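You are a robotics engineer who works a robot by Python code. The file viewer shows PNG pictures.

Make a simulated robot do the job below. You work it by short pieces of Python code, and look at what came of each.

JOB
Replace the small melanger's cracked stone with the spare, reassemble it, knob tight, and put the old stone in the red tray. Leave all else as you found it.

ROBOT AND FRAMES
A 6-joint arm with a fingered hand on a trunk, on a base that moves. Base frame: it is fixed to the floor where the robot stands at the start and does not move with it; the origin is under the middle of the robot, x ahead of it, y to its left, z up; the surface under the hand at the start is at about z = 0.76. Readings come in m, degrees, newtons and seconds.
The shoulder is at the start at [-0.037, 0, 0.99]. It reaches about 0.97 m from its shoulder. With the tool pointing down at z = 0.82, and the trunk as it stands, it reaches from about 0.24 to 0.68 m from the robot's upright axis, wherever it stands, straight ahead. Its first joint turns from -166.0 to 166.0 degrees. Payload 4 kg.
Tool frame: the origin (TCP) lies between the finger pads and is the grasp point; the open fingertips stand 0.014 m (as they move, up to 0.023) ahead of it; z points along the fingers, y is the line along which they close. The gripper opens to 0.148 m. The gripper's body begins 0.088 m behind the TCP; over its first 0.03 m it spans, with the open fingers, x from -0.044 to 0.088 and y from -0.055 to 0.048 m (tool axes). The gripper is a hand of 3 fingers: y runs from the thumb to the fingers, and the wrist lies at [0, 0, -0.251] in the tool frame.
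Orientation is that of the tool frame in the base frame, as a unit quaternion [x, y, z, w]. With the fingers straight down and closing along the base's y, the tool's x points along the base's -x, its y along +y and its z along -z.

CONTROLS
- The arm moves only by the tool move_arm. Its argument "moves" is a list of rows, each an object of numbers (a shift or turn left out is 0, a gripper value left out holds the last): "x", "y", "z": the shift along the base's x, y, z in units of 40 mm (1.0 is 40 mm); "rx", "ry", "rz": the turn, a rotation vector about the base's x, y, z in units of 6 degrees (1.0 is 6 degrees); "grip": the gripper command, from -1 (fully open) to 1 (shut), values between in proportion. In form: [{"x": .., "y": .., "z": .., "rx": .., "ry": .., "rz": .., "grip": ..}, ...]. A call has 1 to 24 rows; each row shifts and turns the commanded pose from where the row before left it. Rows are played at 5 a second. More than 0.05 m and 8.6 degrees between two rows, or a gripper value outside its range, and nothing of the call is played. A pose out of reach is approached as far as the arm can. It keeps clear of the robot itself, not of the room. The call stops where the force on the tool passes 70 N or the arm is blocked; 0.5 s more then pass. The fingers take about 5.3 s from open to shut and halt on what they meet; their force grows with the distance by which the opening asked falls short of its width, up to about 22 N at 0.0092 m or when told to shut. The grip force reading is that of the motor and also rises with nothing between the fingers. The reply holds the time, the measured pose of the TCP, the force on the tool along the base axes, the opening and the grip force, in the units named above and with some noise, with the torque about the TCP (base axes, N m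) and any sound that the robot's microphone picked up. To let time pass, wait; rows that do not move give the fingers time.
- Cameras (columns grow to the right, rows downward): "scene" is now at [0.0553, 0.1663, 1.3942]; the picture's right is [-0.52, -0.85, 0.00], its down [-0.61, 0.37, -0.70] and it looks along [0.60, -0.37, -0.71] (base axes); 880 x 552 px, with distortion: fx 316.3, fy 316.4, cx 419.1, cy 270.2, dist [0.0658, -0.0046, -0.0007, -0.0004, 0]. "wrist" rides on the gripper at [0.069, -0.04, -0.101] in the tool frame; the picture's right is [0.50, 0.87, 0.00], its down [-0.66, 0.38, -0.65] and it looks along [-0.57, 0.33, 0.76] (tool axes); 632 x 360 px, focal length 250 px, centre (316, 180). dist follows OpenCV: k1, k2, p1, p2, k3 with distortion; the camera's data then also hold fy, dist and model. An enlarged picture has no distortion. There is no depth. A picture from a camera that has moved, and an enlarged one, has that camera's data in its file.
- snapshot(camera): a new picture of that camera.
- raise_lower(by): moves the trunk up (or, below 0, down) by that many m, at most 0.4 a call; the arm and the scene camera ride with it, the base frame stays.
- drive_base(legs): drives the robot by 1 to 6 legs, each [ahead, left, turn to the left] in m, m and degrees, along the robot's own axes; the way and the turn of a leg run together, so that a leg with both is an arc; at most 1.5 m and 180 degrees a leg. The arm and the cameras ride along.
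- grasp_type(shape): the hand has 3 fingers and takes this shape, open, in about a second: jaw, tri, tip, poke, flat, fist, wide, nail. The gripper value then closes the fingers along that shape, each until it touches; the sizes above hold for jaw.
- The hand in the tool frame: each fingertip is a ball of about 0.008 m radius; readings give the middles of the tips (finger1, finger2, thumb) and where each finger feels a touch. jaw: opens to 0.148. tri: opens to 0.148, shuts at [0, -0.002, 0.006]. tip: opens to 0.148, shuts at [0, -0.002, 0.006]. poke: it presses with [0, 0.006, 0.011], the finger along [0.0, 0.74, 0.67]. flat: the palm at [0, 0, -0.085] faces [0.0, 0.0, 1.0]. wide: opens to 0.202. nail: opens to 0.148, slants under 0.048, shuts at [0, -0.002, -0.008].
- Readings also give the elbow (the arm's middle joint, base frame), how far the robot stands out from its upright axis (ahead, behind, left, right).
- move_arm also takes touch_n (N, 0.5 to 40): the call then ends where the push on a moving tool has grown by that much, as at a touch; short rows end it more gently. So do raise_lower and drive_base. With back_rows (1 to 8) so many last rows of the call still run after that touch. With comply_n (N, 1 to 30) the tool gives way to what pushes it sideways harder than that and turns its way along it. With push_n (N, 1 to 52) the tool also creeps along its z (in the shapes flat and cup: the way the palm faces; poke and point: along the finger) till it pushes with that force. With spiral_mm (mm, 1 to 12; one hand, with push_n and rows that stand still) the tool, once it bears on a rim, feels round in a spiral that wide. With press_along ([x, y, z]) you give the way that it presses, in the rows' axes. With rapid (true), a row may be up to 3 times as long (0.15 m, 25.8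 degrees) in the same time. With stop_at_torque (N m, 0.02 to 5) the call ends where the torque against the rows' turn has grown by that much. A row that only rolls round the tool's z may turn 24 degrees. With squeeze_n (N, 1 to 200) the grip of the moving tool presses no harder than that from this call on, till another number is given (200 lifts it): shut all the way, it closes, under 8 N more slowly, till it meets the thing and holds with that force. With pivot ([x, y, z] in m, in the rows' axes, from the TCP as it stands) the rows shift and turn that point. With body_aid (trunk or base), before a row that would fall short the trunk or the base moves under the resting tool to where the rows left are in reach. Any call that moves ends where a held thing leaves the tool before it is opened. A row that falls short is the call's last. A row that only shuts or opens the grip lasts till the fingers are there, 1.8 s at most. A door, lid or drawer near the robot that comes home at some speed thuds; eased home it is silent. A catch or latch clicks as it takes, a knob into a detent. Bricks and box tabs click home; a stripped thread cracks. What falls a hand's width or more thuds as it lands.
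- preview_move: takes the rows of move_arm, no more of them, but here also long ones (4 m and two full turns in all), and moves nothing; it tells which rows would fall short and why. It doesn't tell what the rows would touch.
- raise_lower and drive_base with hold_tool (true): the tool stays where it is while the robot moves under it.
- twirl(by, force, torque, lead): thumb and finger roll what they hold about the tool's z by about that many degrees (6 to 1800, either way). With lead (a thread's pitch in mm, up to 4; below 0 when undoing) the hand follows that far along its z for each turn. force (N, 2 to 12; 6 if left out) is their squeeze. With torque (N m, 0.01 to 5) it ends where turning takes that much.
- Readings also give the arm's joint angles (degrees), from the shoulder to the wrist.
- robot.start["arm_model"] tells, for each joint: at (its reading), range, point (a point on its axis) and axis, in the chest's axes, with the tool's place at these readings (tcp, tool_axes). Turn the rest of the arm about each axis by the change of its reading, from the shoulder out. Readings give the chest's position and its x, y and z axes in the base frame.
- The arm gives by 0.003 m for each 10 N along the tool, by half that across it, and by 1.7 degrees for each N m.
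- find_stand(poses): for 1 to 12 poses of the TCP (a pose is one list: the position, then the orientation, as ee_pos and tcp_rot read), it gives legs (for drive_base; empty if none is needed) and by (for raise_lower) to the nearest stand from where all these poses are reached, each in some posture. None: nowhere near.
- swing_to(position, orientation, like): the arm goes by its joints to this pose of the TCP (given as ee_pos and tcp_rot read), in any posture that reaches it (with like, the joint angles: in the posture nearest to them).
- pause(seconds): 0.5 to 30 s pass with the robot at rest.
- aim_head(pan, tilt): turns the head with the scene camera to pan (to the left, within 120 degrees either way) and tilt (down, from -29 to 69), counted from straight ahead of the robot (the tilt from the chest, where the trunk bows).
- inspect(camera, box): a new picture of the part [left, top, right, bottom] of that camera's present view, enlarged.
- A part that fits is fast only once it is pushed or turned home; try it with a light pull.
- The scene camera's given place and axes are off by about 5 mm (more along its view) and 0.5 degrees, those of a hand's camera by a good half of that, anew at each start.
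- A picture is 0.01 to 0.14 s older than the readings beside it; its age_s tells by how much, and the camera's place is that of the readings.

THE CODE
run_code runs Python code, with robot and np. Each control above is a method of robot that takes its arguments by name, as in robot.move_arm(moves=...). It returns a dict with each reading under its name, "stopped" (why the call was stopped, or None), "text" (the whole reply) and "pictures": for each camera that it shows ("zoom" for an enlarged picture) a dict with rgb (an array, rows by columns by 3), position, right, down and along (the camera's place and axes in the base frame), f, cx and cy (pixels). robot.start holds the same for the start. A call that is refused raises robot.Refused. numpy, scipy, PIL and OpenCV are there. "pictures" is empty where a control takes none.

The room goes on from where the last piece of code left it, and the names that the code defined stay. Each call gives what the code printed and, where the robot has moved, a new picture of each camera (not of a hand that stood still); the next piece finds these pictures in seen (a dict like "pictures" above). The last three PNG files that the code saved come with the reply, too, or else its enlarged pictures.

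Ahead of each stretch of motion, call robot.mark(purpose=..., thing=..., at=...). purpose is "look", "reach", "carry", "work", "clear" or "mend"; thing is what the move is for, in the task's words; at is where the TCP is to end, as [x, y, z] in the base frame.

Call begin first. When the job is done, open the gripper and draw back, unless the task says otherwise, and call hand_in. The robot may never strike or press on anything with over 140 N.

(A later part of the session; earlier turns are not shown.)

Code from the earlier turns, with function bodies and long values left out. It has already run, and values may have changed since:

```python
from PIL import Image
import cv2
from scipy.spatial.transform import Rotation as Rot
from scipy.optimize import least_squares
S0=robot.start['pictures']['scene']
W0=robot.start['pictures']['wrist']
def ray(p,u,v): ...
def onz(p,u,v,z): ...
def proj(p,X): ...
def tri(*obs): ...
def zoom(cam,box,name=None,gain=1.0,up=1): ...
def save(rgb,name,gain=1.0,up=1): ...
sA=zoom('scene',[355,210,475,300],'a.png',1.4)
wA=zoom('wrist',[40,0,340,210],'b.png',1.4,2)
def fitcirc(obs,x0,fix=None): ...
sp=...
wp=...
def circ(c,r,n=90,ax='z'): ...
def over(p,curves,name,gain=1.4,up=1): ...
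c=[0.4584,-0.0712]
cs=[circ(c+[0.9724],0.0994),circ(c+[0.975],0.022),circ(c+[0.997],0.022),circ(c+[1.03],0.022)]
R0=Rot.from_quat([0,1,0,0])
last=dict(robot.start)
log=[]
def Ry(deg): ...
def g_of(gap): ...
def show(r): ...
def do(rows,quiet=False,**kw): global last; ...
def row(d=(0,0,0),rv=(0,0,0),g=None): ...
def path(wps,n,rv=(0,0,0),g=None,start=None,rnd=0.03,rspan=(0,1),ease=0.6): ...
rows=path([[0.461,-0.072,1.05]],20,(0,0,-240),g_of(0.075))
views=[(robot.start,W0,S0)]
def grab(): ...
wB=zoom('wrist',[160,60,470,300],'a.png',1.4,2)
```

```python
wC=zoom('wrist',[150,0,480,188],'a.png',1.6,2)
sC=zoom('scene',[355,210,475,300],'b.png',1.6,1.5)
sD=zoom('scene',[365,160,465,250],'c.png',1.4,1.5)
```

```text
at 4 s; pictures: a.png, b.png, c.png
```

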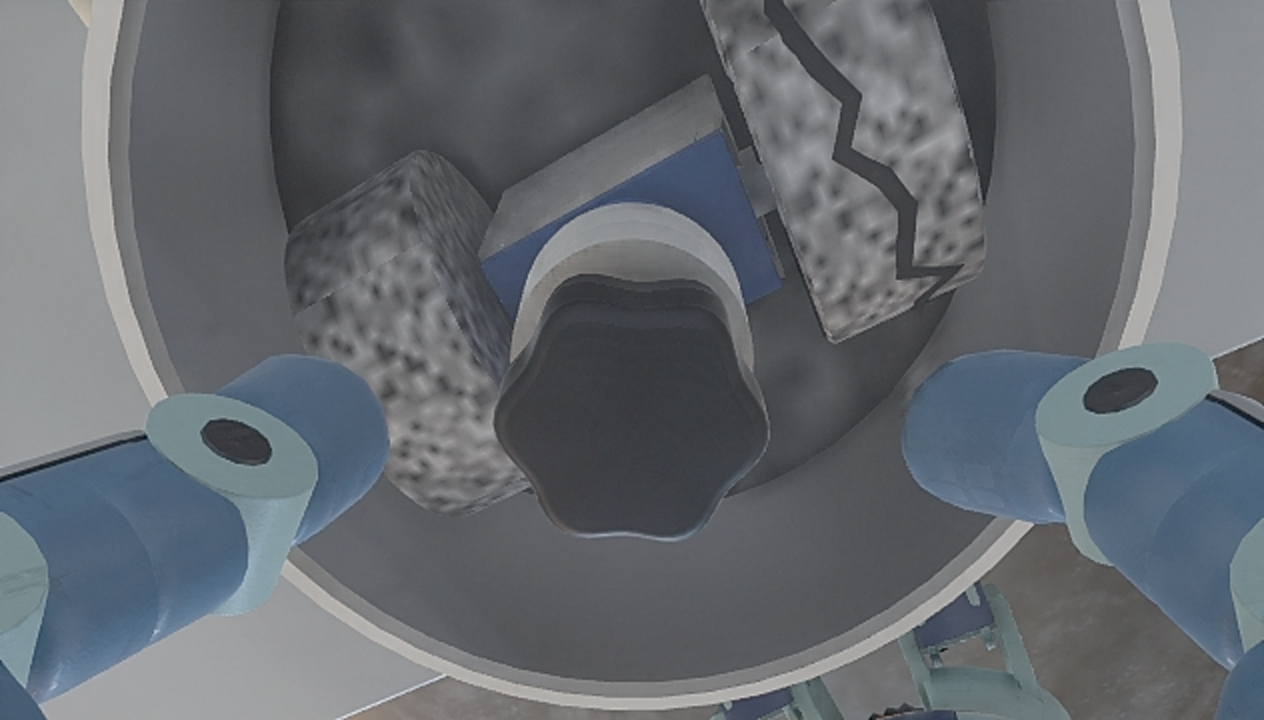

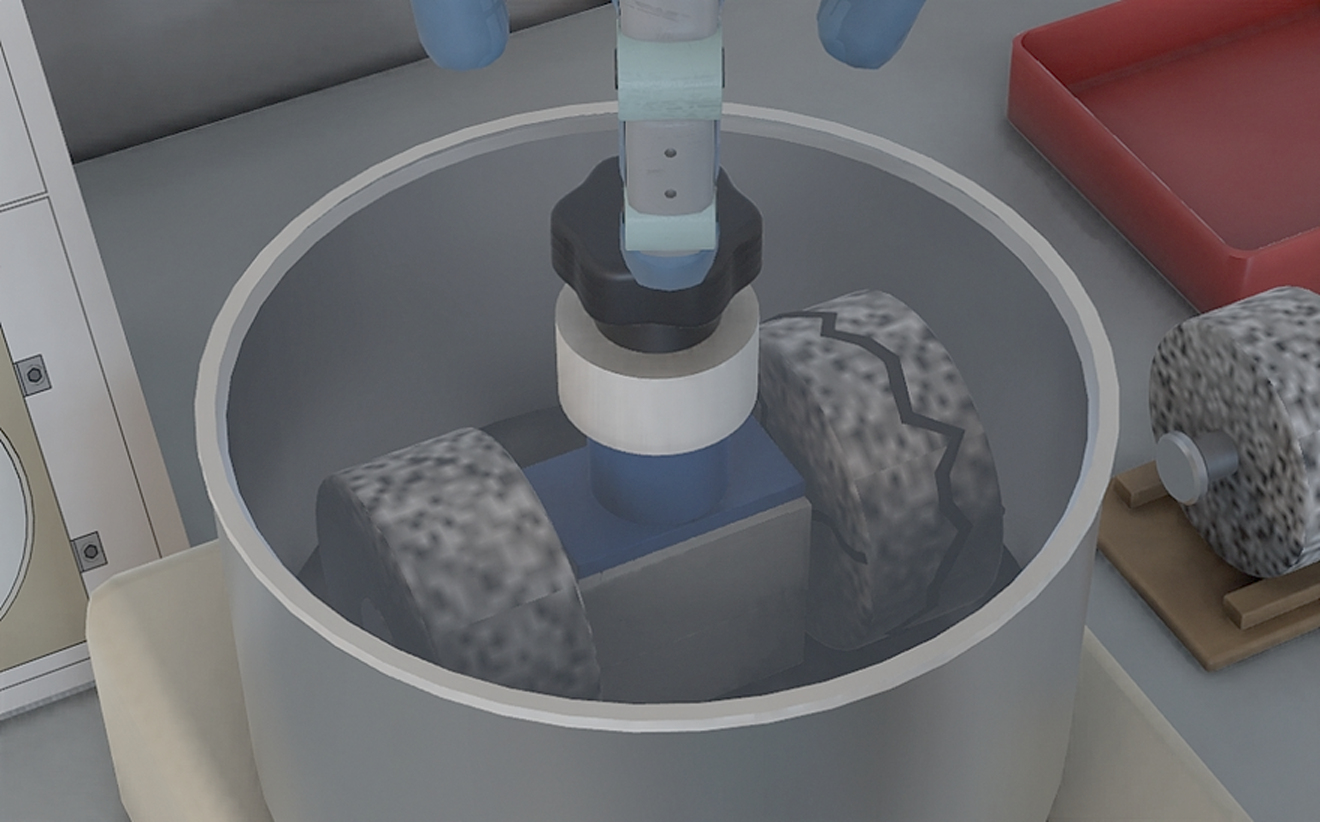

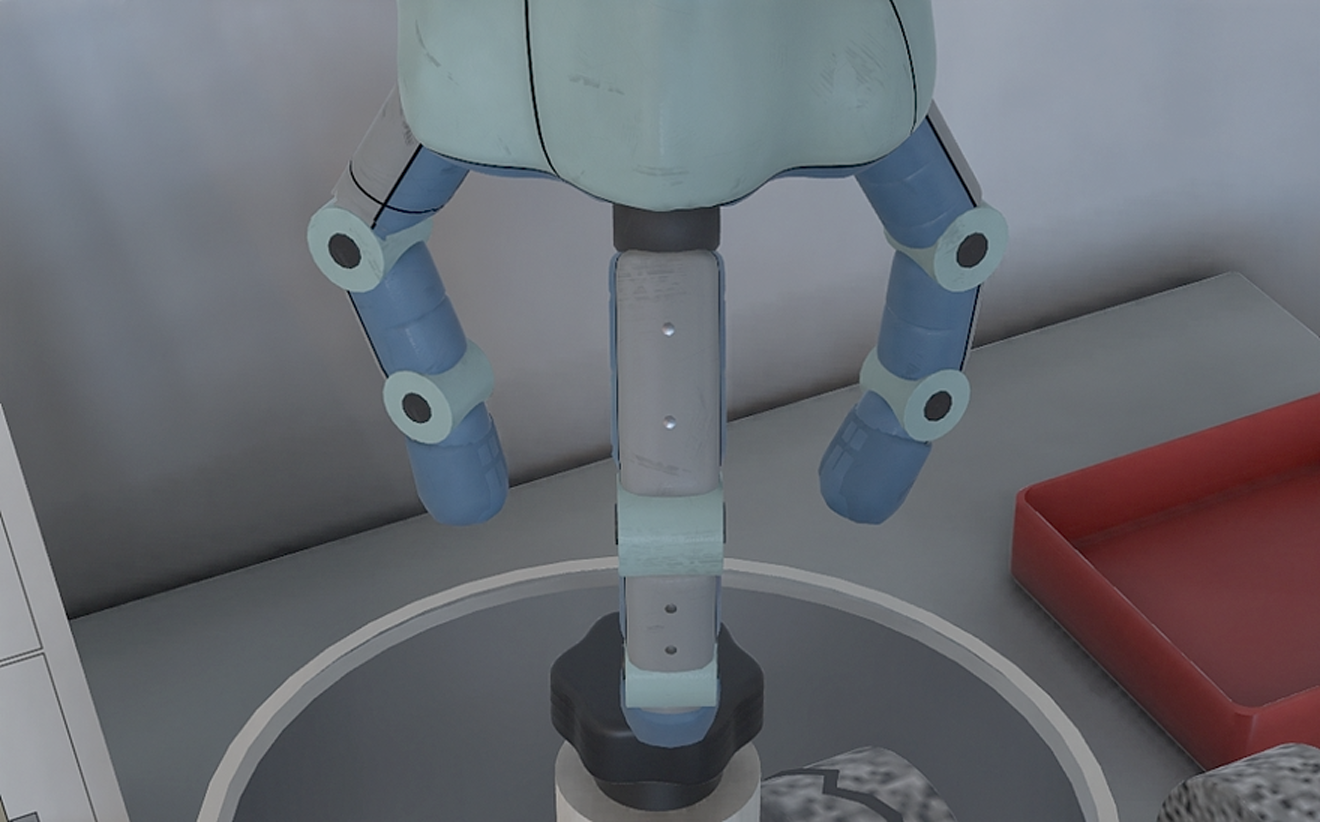

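```python
def adj(p,c):
    M=np.c_[p['right'],p['down'],p['along']]
    M2=M@Rot.from_rotvec(c[3:6]).as_matrix()
    q=dict(p);q['position']=np.array(p['position'])+M@c[:3];q['right'],q['down'],q['along']=M2.T
    return q
def tips(r):
    return np.array(r['ee_pos'])+Rot.from_quat(r['tcp_rot']).apply(r['fingertips'])
def sc(pts,s): return [((u+.5)/s-.5,(v+.5)/s-.5) for u,v in pts]
sZ=dict(sA);sZ.update(f=1243.3,cx=378.2,cy=313.7)
r1=log[0]
T0,T1=tips(robot.start),tips(r1)
print(T0,T1)
print(proj(sZ,T0),proj(sD,T1)*1.5,proj(wB,T1)*2,proj(W0,T0))
```

```text
[[ 0.2734  0.0711  1.0865]
 [ 0.4153  0.0717  1.0854]
 [ 0.3447 -0.0517  1.0852]] [[ 0.4612 -0.116   1.0433]
 [ 0.423  -0.0481  1.0434]
 [ 0.5014 -0.0479  1.044 ]]
[[272.534  472.5566]
 [ 94.3271 219.0259]
 [469.6229 212.1821]] [[838.4009 501.3181]
 [648.5533 714.2976]
 [450.7328 502.154 ]] [[880.121  189.6341]
 [630.4614 470.4348]
 [376.2897 187.9788]] [[483.9208  85.9263]
 [316.6887 250.332 ]
 [149.8552  85.312 ]]
at 4 s; pictures: none, as the robot has not moved
```

```python
rimS_top=sc([(660,99),(237,281),(328,195),(780,108),(1035,236),(196,405),(1119,412)],1.5)
rimS_bot=sc([(660,731),(925,668),(774,719),(312,632),(219,518),(1100,497)],1.5)
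rimW1=sc([(82,130),(1183,130),(90,20),(1177,20),(148,400),(300,594),(440,675),(630,709),(800,684),(980,583),(1147,338)],2)
rimW0_bot=sc([(420,49),(250,89),(600,86),(750,186),(850,297)],2)
rimW0_top=sc([(168,250),(908,470),(872,601),(700,682),(560,668),(195,370)],2)
hubS_bot=sc([(658,455),(600,443),(718,441),(565,415),(752,413)],1.5)
hubS_top=sc([(658,378),(600,365),(718,364),(556,315),(759,315)],1.5)
hubW1_bot=sc([(635,201),(570,221),(700,226)],2)
hubW1_top=sc([(635,239),(570,256),(700,262),(511,355),(753,355)],2)
hubW0_bot=sc([(550,374),(600,389),(635,420),(650,460)],2)
hubW0_top=sc([(530,412),(575,429),(608,462),(621,502)],2)
knobW1=sc([(497,425),(768,428),(575,535),(685,538)],2)
def cres(p,pts,c,r):
    Q=proj(p,circ(c,r,720));o=[]
    for u,v in pts:
        X=onz(p,u,v,c[2]);e=X-c;Y=c+e/np.linalg.norm(e)*r
        o.append((np.linalg.norm(e)-r))
    return o
def res(q):
    cw,cs=q[:6],q[6:12];x,y,zr,rr,zh,rh,dz,dr=q[12:20];o=[]
    C=lambda z:np.array([x,y,z])
    S=adj(sC,cs);A=adj(wA,cw);B=adj(wC,cw)
    for p,pts,z,r in [(S,rimS_top,zr,rr),(S,rimS_bot,zr-.003,rr),(B,rimW1,zr,rr),(A,rimW0_bot,zr-.003,rr),(A,rimW0_top,zr,rr),
        (S,hubS_bot,q[20],rh),(S,hubS_top,zh,rh),(B,hubW1_bot,q[20],rh),(B,hubW1_top,zh,rh),(A,hubW0_bot,q[20],rh),(A,hubW0_top,zh,rh)]:
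        o+=list(np.array(cres(p,pts,C(z),r))/0.0005)
    def tp(r):
        f=np.array(r['fingertips']);f[:,:2]*=(1+dr/np.linalg.norm(f[:,:2],axis=1))[:,None];f[:,2]=0.006+dz
        return np.array(r['ee_pos'])+Rot.from_quat(r['tcp_rot']).apply(f)
    for p,r,pts in [(adj(sZ,cs),robot.start,[(279,470),(98,208),(479,202)]),(adj(sD,cs),r1,sc([(860,483),(670,704),(467,484)],1.5)),(adj(wB,cw),r1,sc([(900,157),(642,460),(386,158)],2))]:
        for X,uv in zip(tp(r),pts):
            a,d=ray(p,*uv);o+=list(np.cross(X-a,d)/0.0012)
    o+=list(cw[:3]/0.003)+list(cw[3:]/0.005)+list(cs[:3]/[0.005,0.005,0.008])+list(cs[3:]/0.009)+[dz/.002,dr/.002]
    return o
s=least_squares(res,np.r_[np.zeros(12),0.46,-0.07,0.965,0.1,0.985,0.022,0,0,0.965])
q=s.x;print(q[:6],q[6:12],q[12:],np.sqrt(np.mean(s.fun**2)));print(np.sqrt(np.diag(np.linalg.inv(s.jac.T@s.jac))))
CW,CS=q[:6],q[6:12];c=list(q[12:14])
cs=[circ(c+[q[14]],q[15]),circ(c+[q[16]],q[17]),circ(c+[0.996],0.0225),circ(c+[1.008],0.0225)]
over(adj(sA,CS),cs,'a.png',up=1.5);over(adj(wC,CW),cs,'b.png',up=2);over(adj(wA,CW),cs,'c.png',up=2)
```

```text
[-0.002   0.0041  0.0024  0.0019  0.0033 -0.0027] [-0.002   0.0011  0.0026 -0.0035 -0.0011 -0.0046] [ 0.4675 -0.0724  0.9635  0.1009  0.9826  0.0218  0.0001  0.0007  0.9601] 0.6960521412815114
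[0.0007 0.0012 0.0015 0.0023 0.0027 0.0033 0.0018 0.0018 0.003  0.0026
 0.0029 0.0039 0.0004 0.0004 0.0018 0.0005 0.0018 0.0002 0.0016 0.0006
 0.0018]
at 4 s; pictures: a.png, b.png, c.png
```

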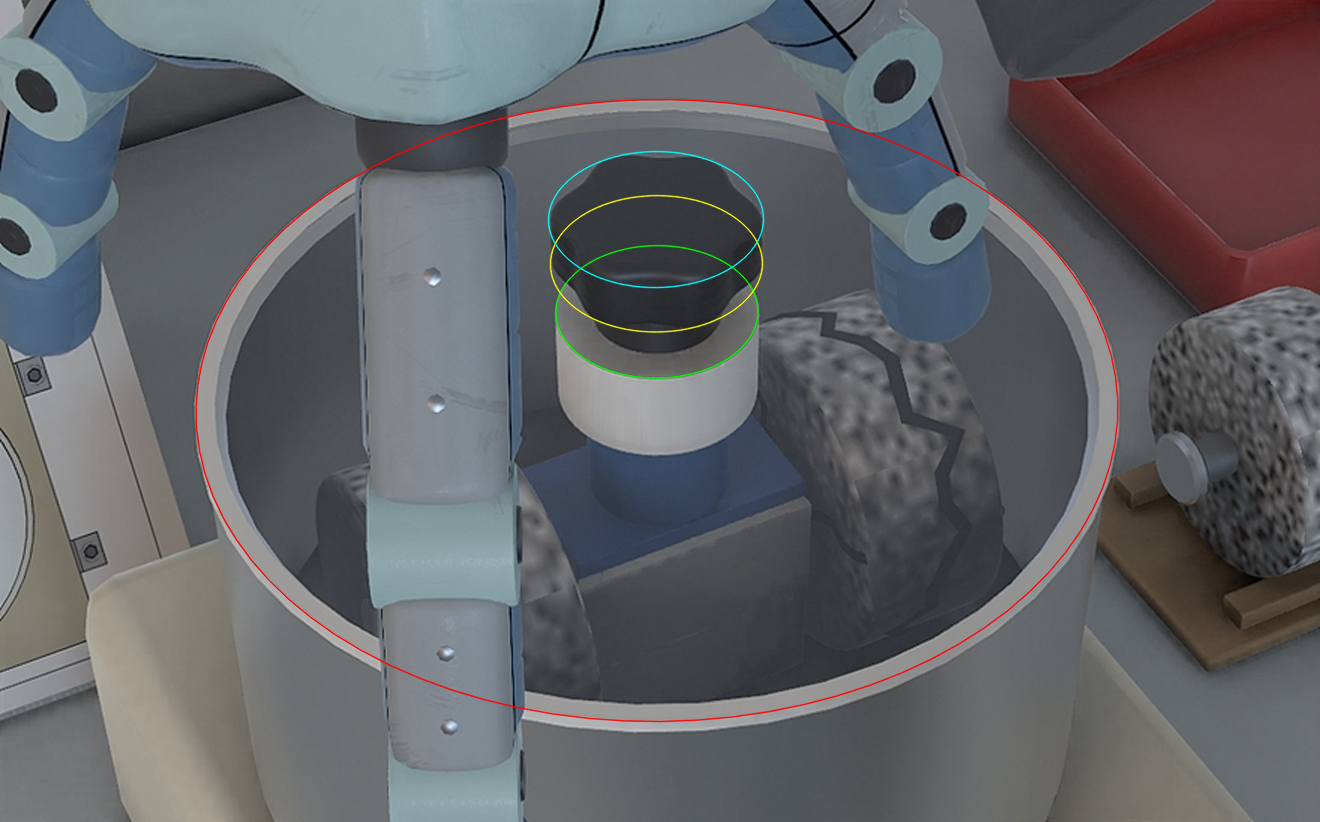

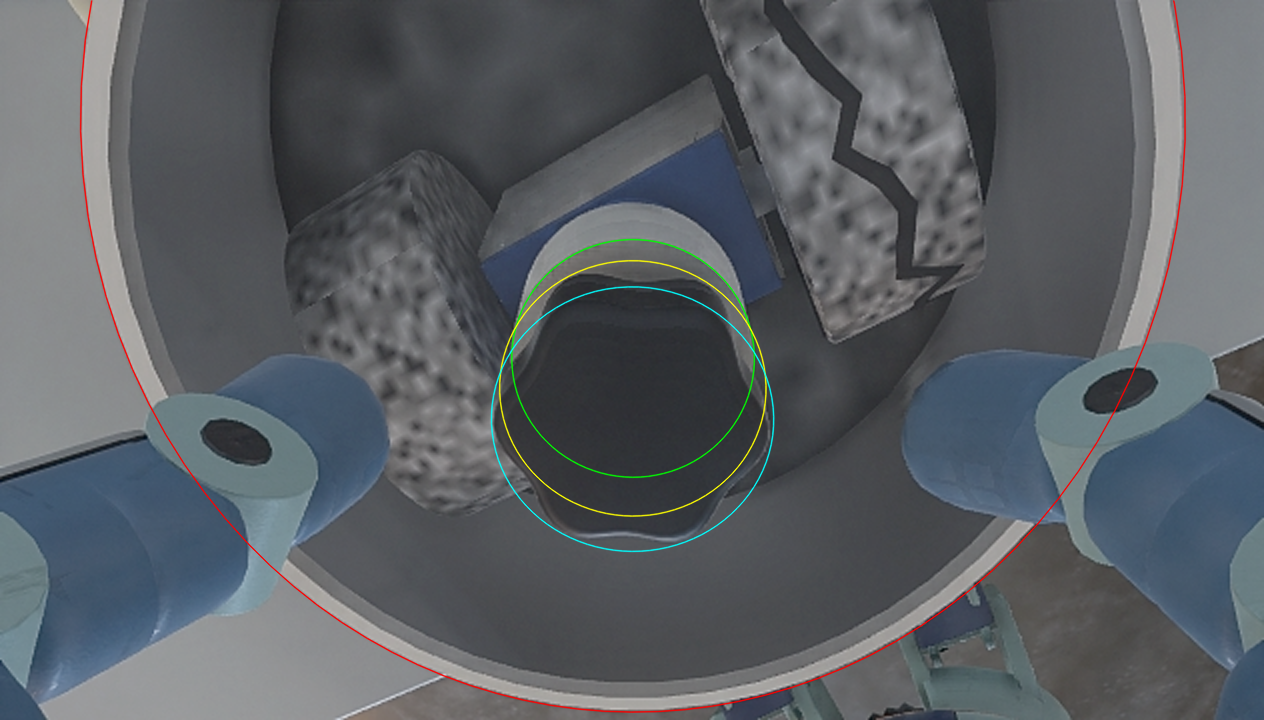

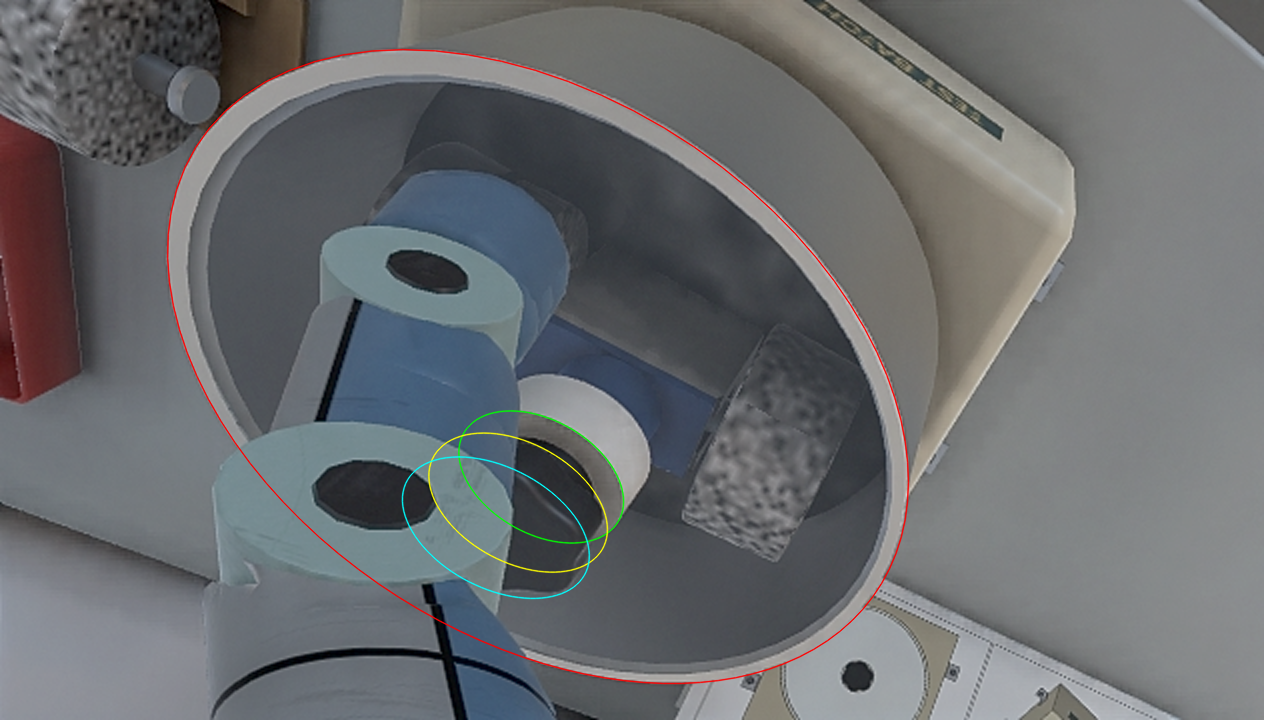

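```python
AX=np.array([0.4675,-0.0724])
def do(rows,quiet=False,**kw):
    global last
    r=robot.move_arm(moves=rows,**kw);last=r;log.append(r)
    if not quiet: brief(r)
    return r
def brief(r):
    skip=('elbow','trunk travel','robot x','stands out','chest axes','head pan','shape','chest position')
    print(' | '.join(l for l in r['text'].split('\n') if not l.startswith(skip)),'| stopped:',r['stopped'])
robot.mark(purpose='reach',thing='knob',at=[0.4675,-0.0724,1.007])
r=do(path([[0.4675,-0.0724,1.03],[0.4675,-0.0724,1.007]],6,g=g_of(0.056),start=[0.461,-0.072,1.05]))
r=do([row(g=g_of(0.028)),row(),row()])
```

```text
clock: 6.2 | ee_pos: [0.468, -0.0709, 1.0079] | tcp_rot: [0.866, -0.499, -0.001, 0.001] | force: [0.3, 0.3, 0.3] | ft_torque: [-0.03, 0.0, 0.05] | finger_gap: 0.0546 | grasp_force: 0.0 | fingertips: [[0.0306, 0.0184, 0.0063], [-0.0309, 0.0185, 0.0059], [-0.0001, -0.0359, 0.0063]] | joint angles: [9.2, 9.6, 0.0, 86.7, 1.9, 72.6, 140.3] | joints allow a turn about the tool's z of: [30.0, -310.0] | stopped: None
clock: 7.5 | ee_pos: [0.468, -0.0712, 1.0061] | tcp_rot: [0.866, -0.499, -0.001, 0.0] | force: [1.8, 0.3, 0.4] | mean force: [0.88, -0.73, 0.28] | ft_torque: [-0.03, -0.01, 0.02] | finger_gap: 0.036 | grasp_force: 13.4 | fingertips: [[0.0247, 0.0142, 0.0062], [-0.0214, 0.012, 0.0055], [-0.0003, -0.0247, 0.0061]] | touch: [[0.0194, 0.0128, 0.0063], [-0.018, 0.0108, 0.0051], [-0.0007, -0.0201, 0.0065]] | joint angles: [9.2, 9.6, 0.0, 86.7, 1.9, 72.4, 140.3] | joints allow a turn about the tool's z of: [30.0, -310.0] | stopped: None
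at 8 s; pictures: scene, wrist
```

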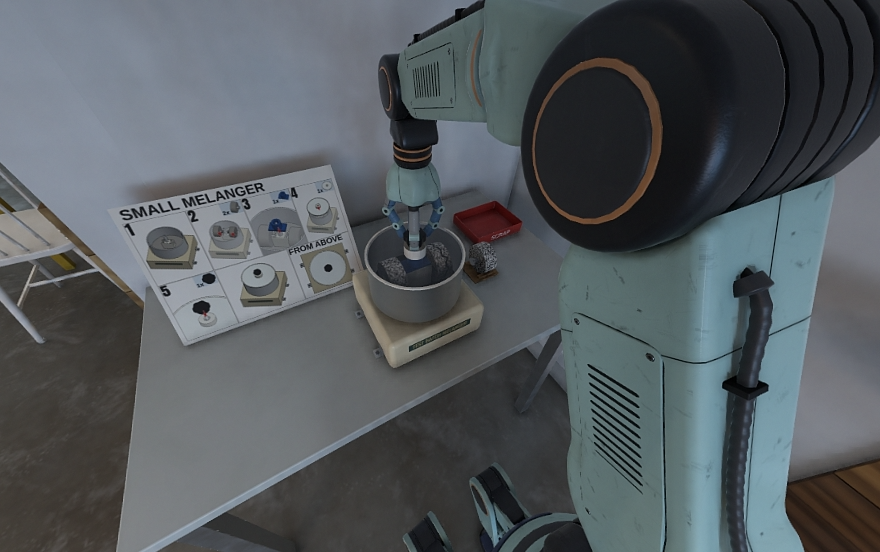

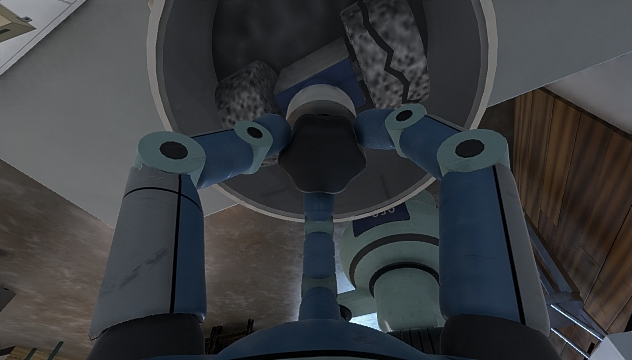

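```python
def cen(r):
    f=np.array(r['fingertips']);A=np.c_[2*f[:,:2],np.ones(3)];s=np.linalg.solve(A,(f[:,:2]**2).sum(1))
    o=Rot.from_quat(r['tcp_rot']).apply([s[0],s[1],0]);return np.array(r['ee_pos'])+o,o,np.sqrt(s[2]+s[0]**2+s[1]**2)
def yaw(r=None):
    r=r or last;return (Rot.from_quat(r['tcp_rot'])*R0.inv()).as_euler('ZYX',degrees=True)
print(cen(last))
robot.mark(purpose='work',thing='knob',at=[0.468,-0.0738,1.007])
r=do([row((0,-0.0025,0),g=g_of(0.02)),row((0,0,0),(0,0,4)),row((0,0,0),(0,0,8)),row(rv=(0,0,12)),row(rv=(0,0,18)),row(rv=(0,0,18))],stop_at_torque=2.5)
print(cen(last),yaw())
```

```text
(array([ 0.4681, -0.0737,  1.0061]), array([ 0.0001, -0.0025, -0.    ]), np.float64(0.025986570565094125))
clock: 9.1 | ee_pos: [0.4683, -0.0718, 1.0054] | tcp_rot: [1.0, -0.001, -0.003, -0.001] | force: [-0.2, 5.9, 0.4] | ft_torque: [0.08, 0.02, -0.06] | finger_gap: 0.0352 | grasp_force: 21.8 | fingertips: [[0.0232, 0.0122, 0.005], [-0.0229, 0.0116, 0.004], [-0.0003, -0.0247, 0.0061]] | touch: [[0.0189, 0.0116, 0.0044], [-0.0173, 0.0091, 0.0052], [-0.0011, -0.0203, 0.006]] | joint angles: [9.4, 9.6, 0.0, 86.7, 2.0, 72.6, 80.3] | joints allow a turn about the tool's z of: [90.0, -250.0] | stopped: None
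(array([ 0.4686, -0.0727,  1.0054]), array([ 0.0003, -0.0009, -0.    ]), np.float64(0.02556182335367186)) [179.8858  -0.3439  -0.1142]
at 9 s; pictures: scene, wrist
```

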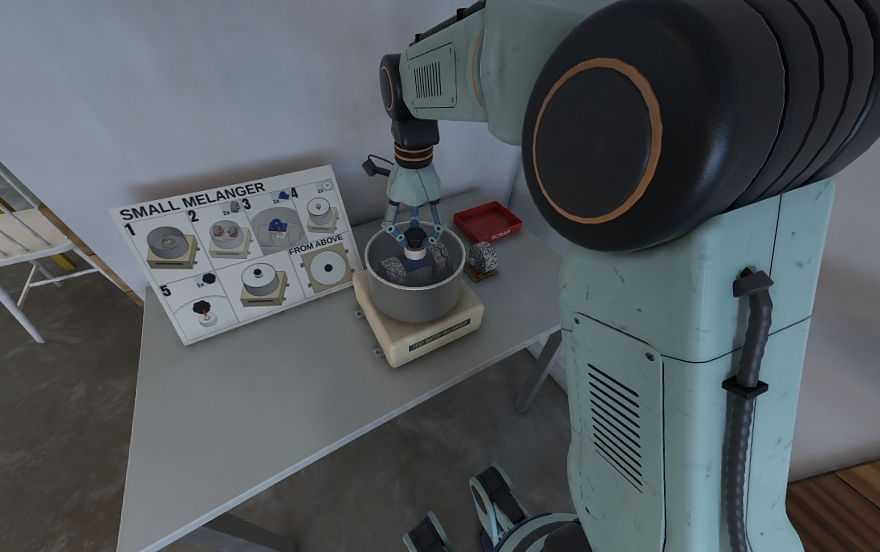

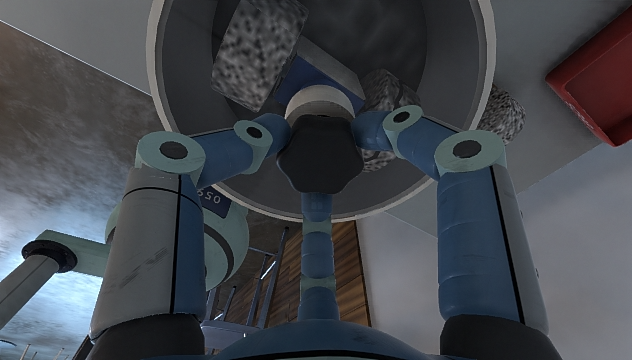

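```python
W2,S2=grab()
r=do([row((0,0.001,0.0007),(0,0,8)),row(rv=(0,0,22))]+[row(rv=(0,0,24))]*5,stop_at_torque=1.5)
print(cen(last),yaw())
W3,S3=grab()
```

```text
clock: 11.0 | ee_pos: [0.4668, -0.0735, 1.006] | tcp_rot: [0.257, 0.966, -0.003, -0.001] | force: [-1.8, -2.9, -0.8] | ft_torque: [0.0, -0.01, -0.06] | finger_gap: 0.0354 | grasp_force: 22.2 | fingertips: [[0.0232, 0.0122, 0.005], [-0.0216, 0.0116, 0.0046], [-0.0003, -0.0247, 0.0061]] | touch: [[0.0188, 0.0118, 0.0047], [-0.0182, 0.0094, 0.006], [-0.001, -0.02, 0.0058]] | joint angles: [9.4, 9.5, 0.0, 86.7, 1.7, 72.4, -70.0] | joints allow a turn about the tool's z of: [240.0, -100.0] | stopped: None
(array([ 0.4662, -0.0726,  1.006 ]), array([-0.0006,  0.0009, -0.    ]), np.float64(0.025165969301972964)) [-29.7964   0.0224  -0.3618]
at 11 s; pictures: scene, wrist
```

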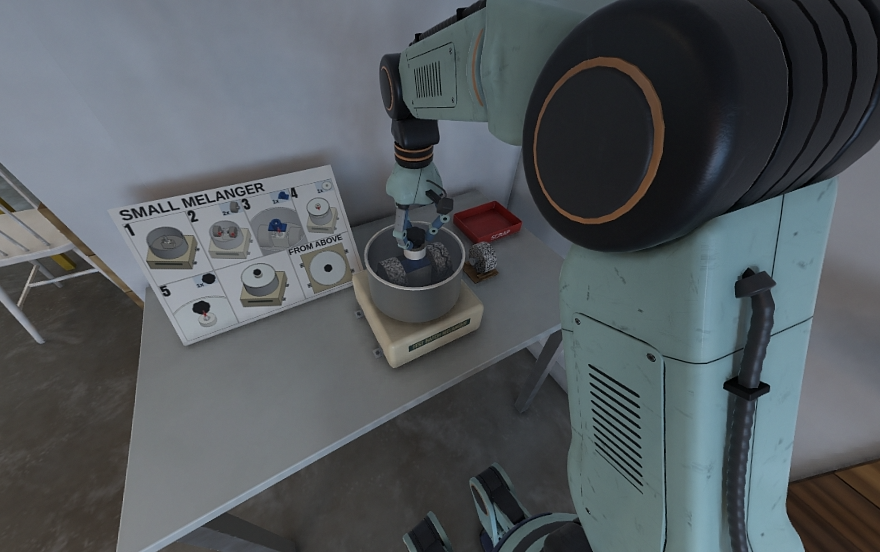

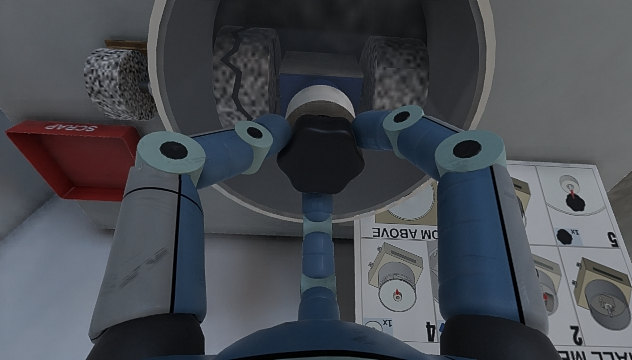

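```python
w3a=zoom('wrist',[60,20,200,130]);w3b=zoom('wrist',[0,100,170,215]);w3c=zoom('wrist',[195,10,445,140]);w3d=zoom('wrist',[480,150,632,330]);w3e=zoom('wrist',[330,190,480,330]);r3=last
r=do([row((0,0,0.0015),(0,0,8)),row(rv=(0,0,22)),row(rv=(0,0,24)),row(rv=(0,0,24)),row(rv=(0,0,12)),row(),row()],stop_at_torque=1.5)
print(cen(last),yaw())
W4,S4=grab()
s4=zoom('scene',[355,210,475,300],'a.png',1.6,1.5)
```

```text
clock: 12.4 | ee_pos: [0.469, -0.0746, 1.0071] | tcp_rot: [-0.5, 0.866, -0.001, -0.001] | force: [1.8, -0.8, -3.0] | mean force: [2.77, -0.49, -2.43] | ft_torque: [0.04, -0.08, -0.02] | finger_gap: 0.0354 | grasp_force: 21.4 | fingertips: [[0.0232, 0.0122, 0.005], [-0.0216, 0.0116, 0.0046], [-0.0003, -0.0247, 0.0061]] | touch: [[0.0184, 0.0125, 0.0051], [-0.0178, 0.0106, 0.0049], [-0.001, -0.02, 0.0062]] | joint angles: [9.4, 9.5, 0.0, 86.6, 1.9, 72.4, -159.8] | joints allow a turn about the tool's z of: [330.0, -10.0] | stopped: None
(array([ 0.4681, -0.0752,  1.0071]), array([-0.0009, -0.0006,  0.    ]), np.float64(0.025165969301972964)) [60.0014  0.1565 -0.0419]
at 12 s; pictures: scene, wrist, a.png
```

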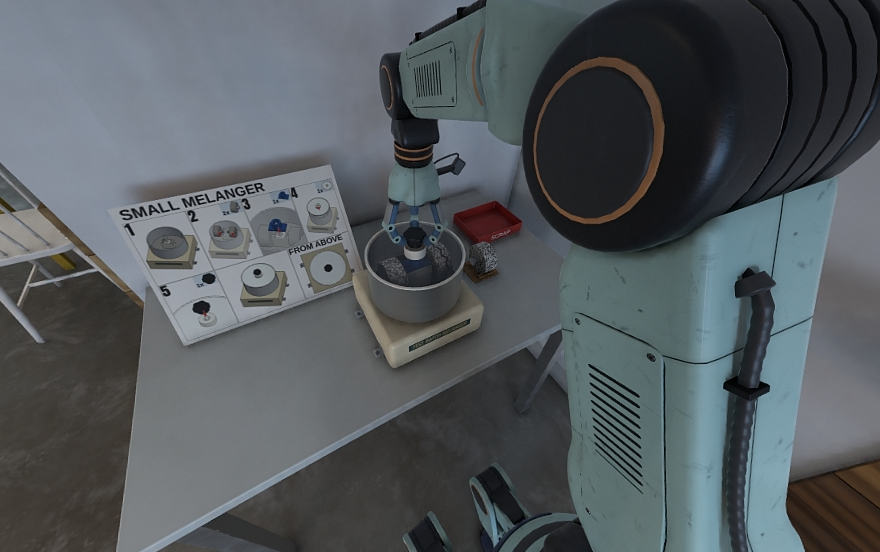

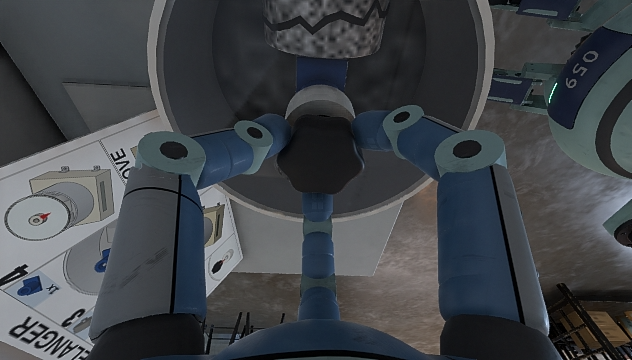

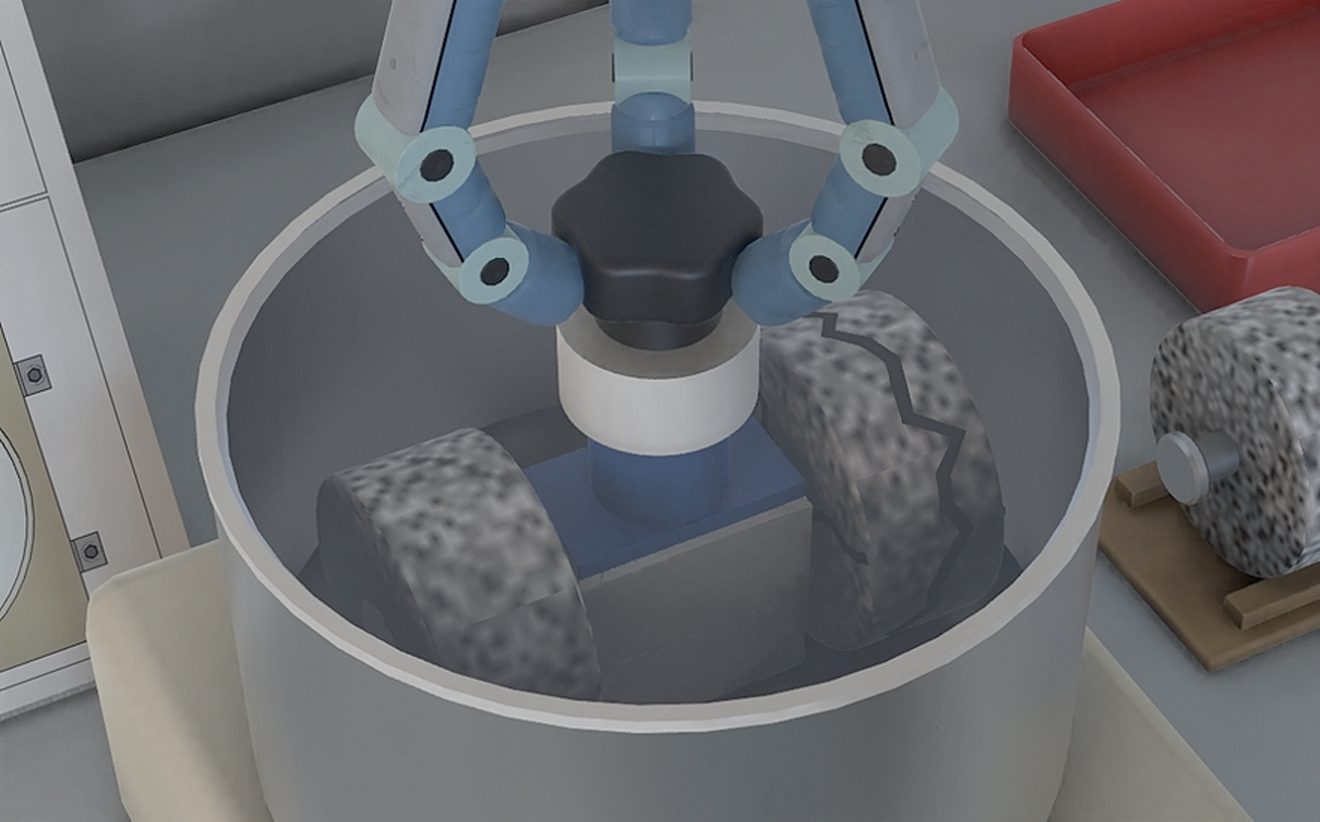

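```python
def roll(deg,dz=0.0):
    s=np.sign(deg);a=abs(deg);rows=[row((0,0,dz),(0,0,s*8))];a-=8
    n=int(np.ceil((a-10)/23.9));rows+=[row(rv=(0,0,s*(a-10)/n))]*n+[row(rv=(0,0,s*10))]
    return rows
def undo():
    do([row(g=g_of(0.054))]+roll(-300)+[row(g=g_of(0.022))])
    do(roll(300,0.0012)+[row(),row()],stop_at_torque=1.5)
    print(cen(last),yaw())
undo()
s5=zoom('scene',[355,210,475,300],'a.png',1.6,1.5)
```

```text
clock: 18.1 | ee_pos: [0.467, -0.0715, 1.0095] | tcp_rot: [0.867, -0.499, -0.001, -0.001] | force: [1.0, 1.9, -2.2] | ft_torque: [0.04, -0.02, 0.04] | finger_gap: 0.038 | grasp_force: 22.1 | fingertips: [[0.0215, 0.0139, 0.0054], [-0.0224, 0.0135, 0.005], [0.0006, -0.0246, 0.0048]] | touch: [[0.0174, 0.0115, 0.0039], [-0.0182, 0.0117, 0.0052], [0.0016, -0.0212, 0.0057]] | joint angles: [9.5, 9.5, 0.0, 86.4, 2.3, 72.8, 139.8] | joints allow a turn about the tool's z of: [30.0, -310.0] | stopped: None
clock: 21.4 | ee_pos: [0.4685, -0.0732, 1.0103] | tcp_rot: [-0.502, 0.865, -0.001, -0.001] | force: [2.3, 1.5, -2.5] | mean force: [2.72, 1.73, -2.61] | ft_torque: [0.03, -0.03, -0.04] | finger_gap: 0.038 | grasp_force: 21.7 | fingertips: [[0.0226, 0.0135, 0.0052], [-0.0224, 0.0135, 0.005], [0.0006, -0.0246, 0.0048]] | touch: [[0.0189, 0.0099, 0.0054], [-0.0163, 0.0118, 0.0056], [0.0013, -0.0208, 0.0054]] | joint angles: [9.4, 9.5, 0.0, 86.2, 1.8, 73.0, -160.1] | joints allow a turn about the tool's z of: [330.0, -10.0] | stopped: None
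(array([ 0.4675, -0.0727,  1.0103]), array([-0.001 ,  0.0005, -0.    ]), np.float64(0.025695285113795548)) [60.2571  0.1566 -0.0416]
at 21 s; pictures: scene, wrist, a.png
```

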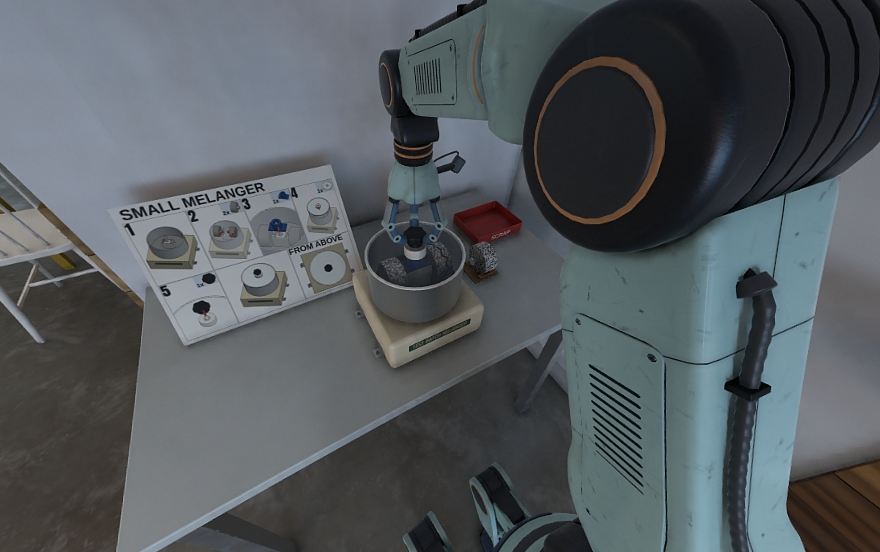

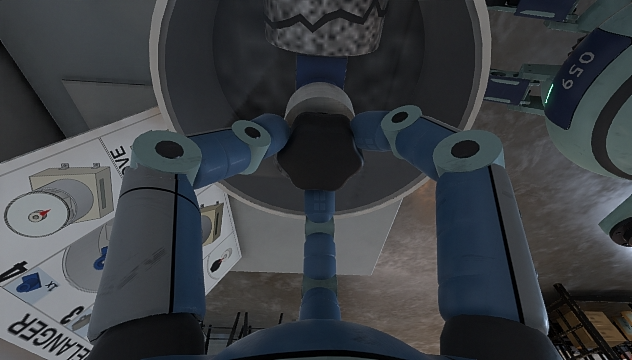

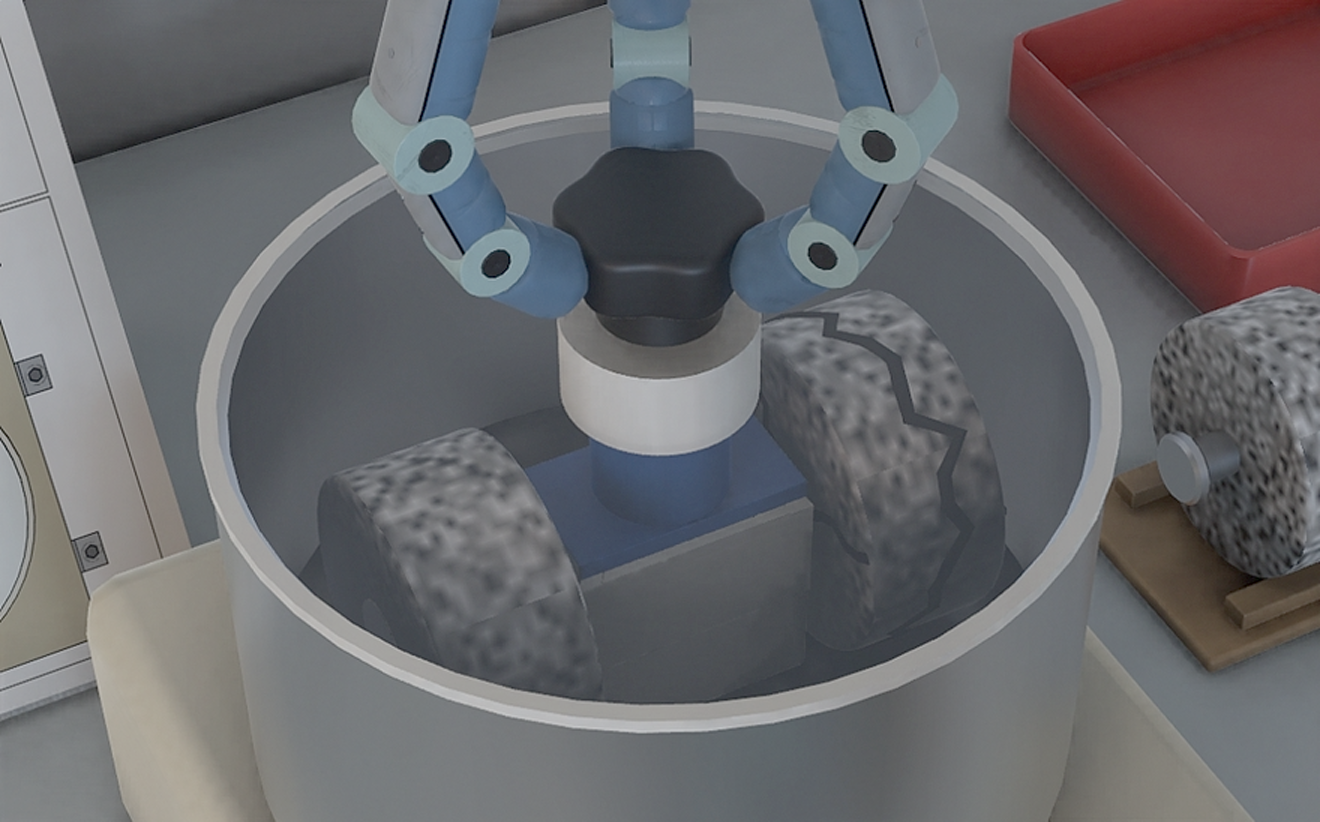

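```python
def undo():
    do([row(g=g_of(0.054))]+roll(-300,-0.001)+[row(g=g_of(0.022))])
    do(roll(300,0.002)+[row(),row()],stop_at_torque=1.5)
    print(cen(last),yaw(),last['robot x, y, heading'])
undo()
s6=zoom('scene',[355,210,475,300],'a.png',1.6,1.5)
```

```text
clock: 27.0 | ee_pos: [0.4675, -0.0738, 1.0104] | tcp_rot: [0.867, -0.499, 0.0, 0.0] | force: [-0.5, 0.1, -1.5] | ft_torque: [0.03, -0.01, -0.02] | finger_gap: 0.0382 | grasp_force: 15.1 | fingertips: [[0.0215, 0.0128, 0.0051], [-0.0228, 0.0142, 0.005], [0.0001, -0.026, 0.0051]] | touch: [[0.0179, 0.0101, 0.0048], [-0.0192, 0.0099, 0.0058], [0.0001, -0.0209, 0.0048]] | joint angles: [9.6, 9.4, 0.0, 86.4, 2.0, 72.9, 139.9] | joints allow a turn about the tool's z of: [30.0, -310.0] | stopped: None
clock: 30.3 | ee_pos: [0.4674, -0.0745, 1.0106] | tcp_rot: [-0.503, 0.864, 0.002, -0.002] | force: [-2.6, 2.8, -3.4] | mean force: [-2.39, 2.5, -3.66] | ft_torque: [0.0, 0.0, -0.05] | finger_gap: 0.0389 | grasp_force: 22.2 | fingertips: [[0.021, 0.0126, 0.0046], [-0.0229, 0.0133, 0.0054], [0.0001, -0.026, 0.0051]] | touch: [[0.0176, 0.0096, 0.0052], [-0.0195, 0.0101, 0.0049], [-0.0001, -0.0198, 0.005]] | joint angles: [9.5, 9.5, 0.0, 86.1, 2.0, 73.4, -160.3] | joints allow a turn about the tool's z of: [330.0, -10.0] | stopped: None
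(array([ 0.4683, -0.0737,  1.0106]), array([ 0.0009,  0.0008, -0.    ]), np.float64(0.02567263091343667)) [60.4141  0.0828  0.3134] [0.0018, 0.0002, -0.0]
at 30 s; pictures: scene, wrist, a.png
```

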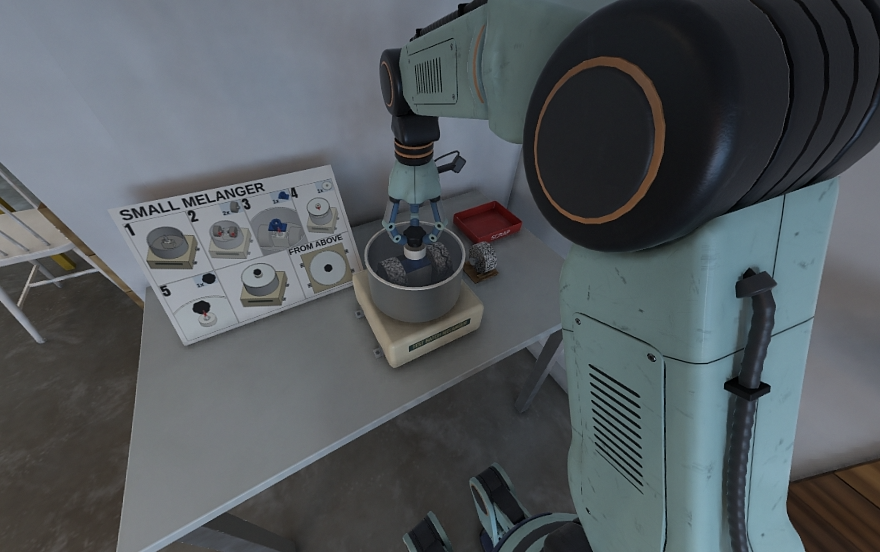

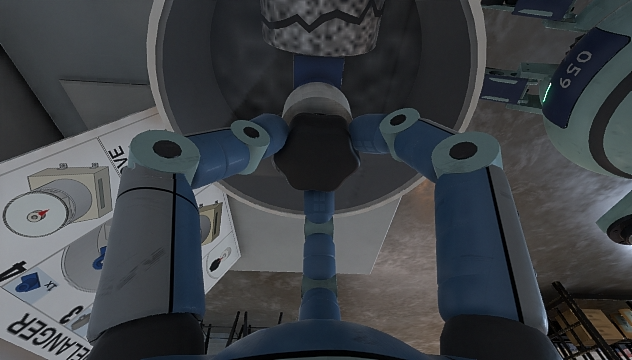

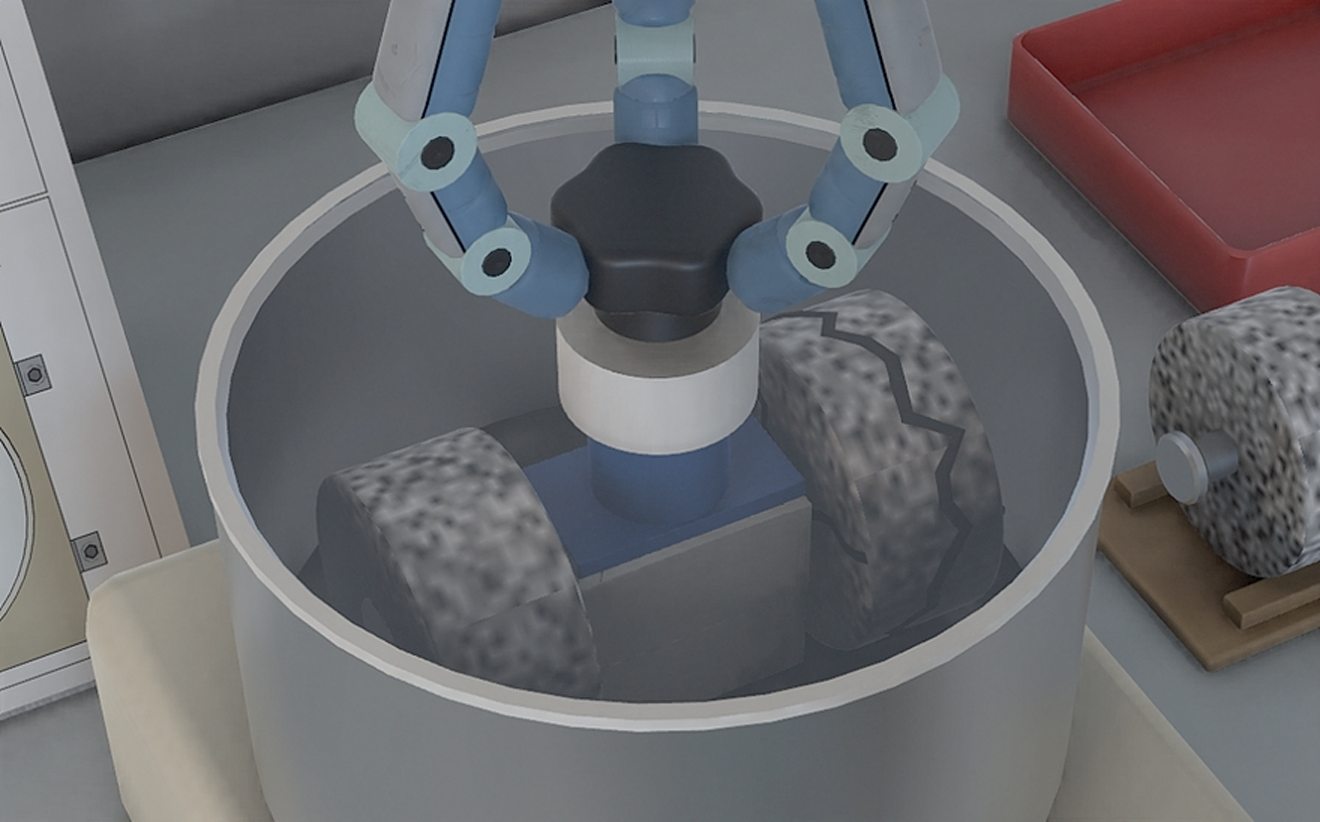

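```python
undo()
s7=zoom('scene',[355,210,475,300],'a.png',1.6,1.5)
```

```text
clock: 36.4 | ee_pos: [0.4668, -0.0736, 1.011] | tcp_rot: [0.866, -0.501, 0.002, -0.001] | force: [2.0, -0.7, 0.7] | ft_torque: [0.04, 0.01, -0.01] | finger_gap: 0.0389 | grasp_force: 15.3 | fingertips: [[0.0229, 0.0123, 0.0051], [-0.0213, 0.0125, 0.0042], [0.0001, -0.026, 0.0051]] | touch: [[0.0178, 0.0111, 0.0051], [-0.0186, 0.0094, 0.0047], [-0.0014, -0.0206, 0.0061]] | joint angles: [9.5, 9.2, 0.0, 86.4, 1.9, 72.8, 140.2] | joints allow a turn about the tool's z of: [30.0, -310.0] | stopped: None
clock: 39.6 | ee_pos: [0.4676, -0.0741, 1.0124] | tcp_rot: [-0.502, 0.865, -0.001, -0.001] | force: [1.9, -1.1, -3.9] | mean force: [1.3, -1.75, -3.9] | ft_torque: [-0.07, 0.05, -0.03] | finger_gap: 0.0398 | grasp_force: 21.9 | fingertips: [[0.0226, 0.013, 0.0055], [-0.0213, 0.0125, 0.0042], [0.0, -0.0249, 0.0053]] | touch: [[0.017, 0.0119, 0.0048], [-0.0178, 0.0096, 0.0042], [-0.0004, -0.0206, 0.0051]] | joint angles: [9.5, 9.2, 0.0, 86.2, 1.9, 73.2, -160.1] | joints allow a turn about the tool's z of: [330.0, -10.0] | stopped: None
(array([ 0.4669, -0.0746,  1.0124]), array([-0.0007, -0.0005,  0.    ]), np.float64(0.02522863637889665)) [60.2571  0.1566 -0.0416] [0.0018, 0.0002, -0.0]
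at 40 s; pictures: scene, wrist, a.png
```

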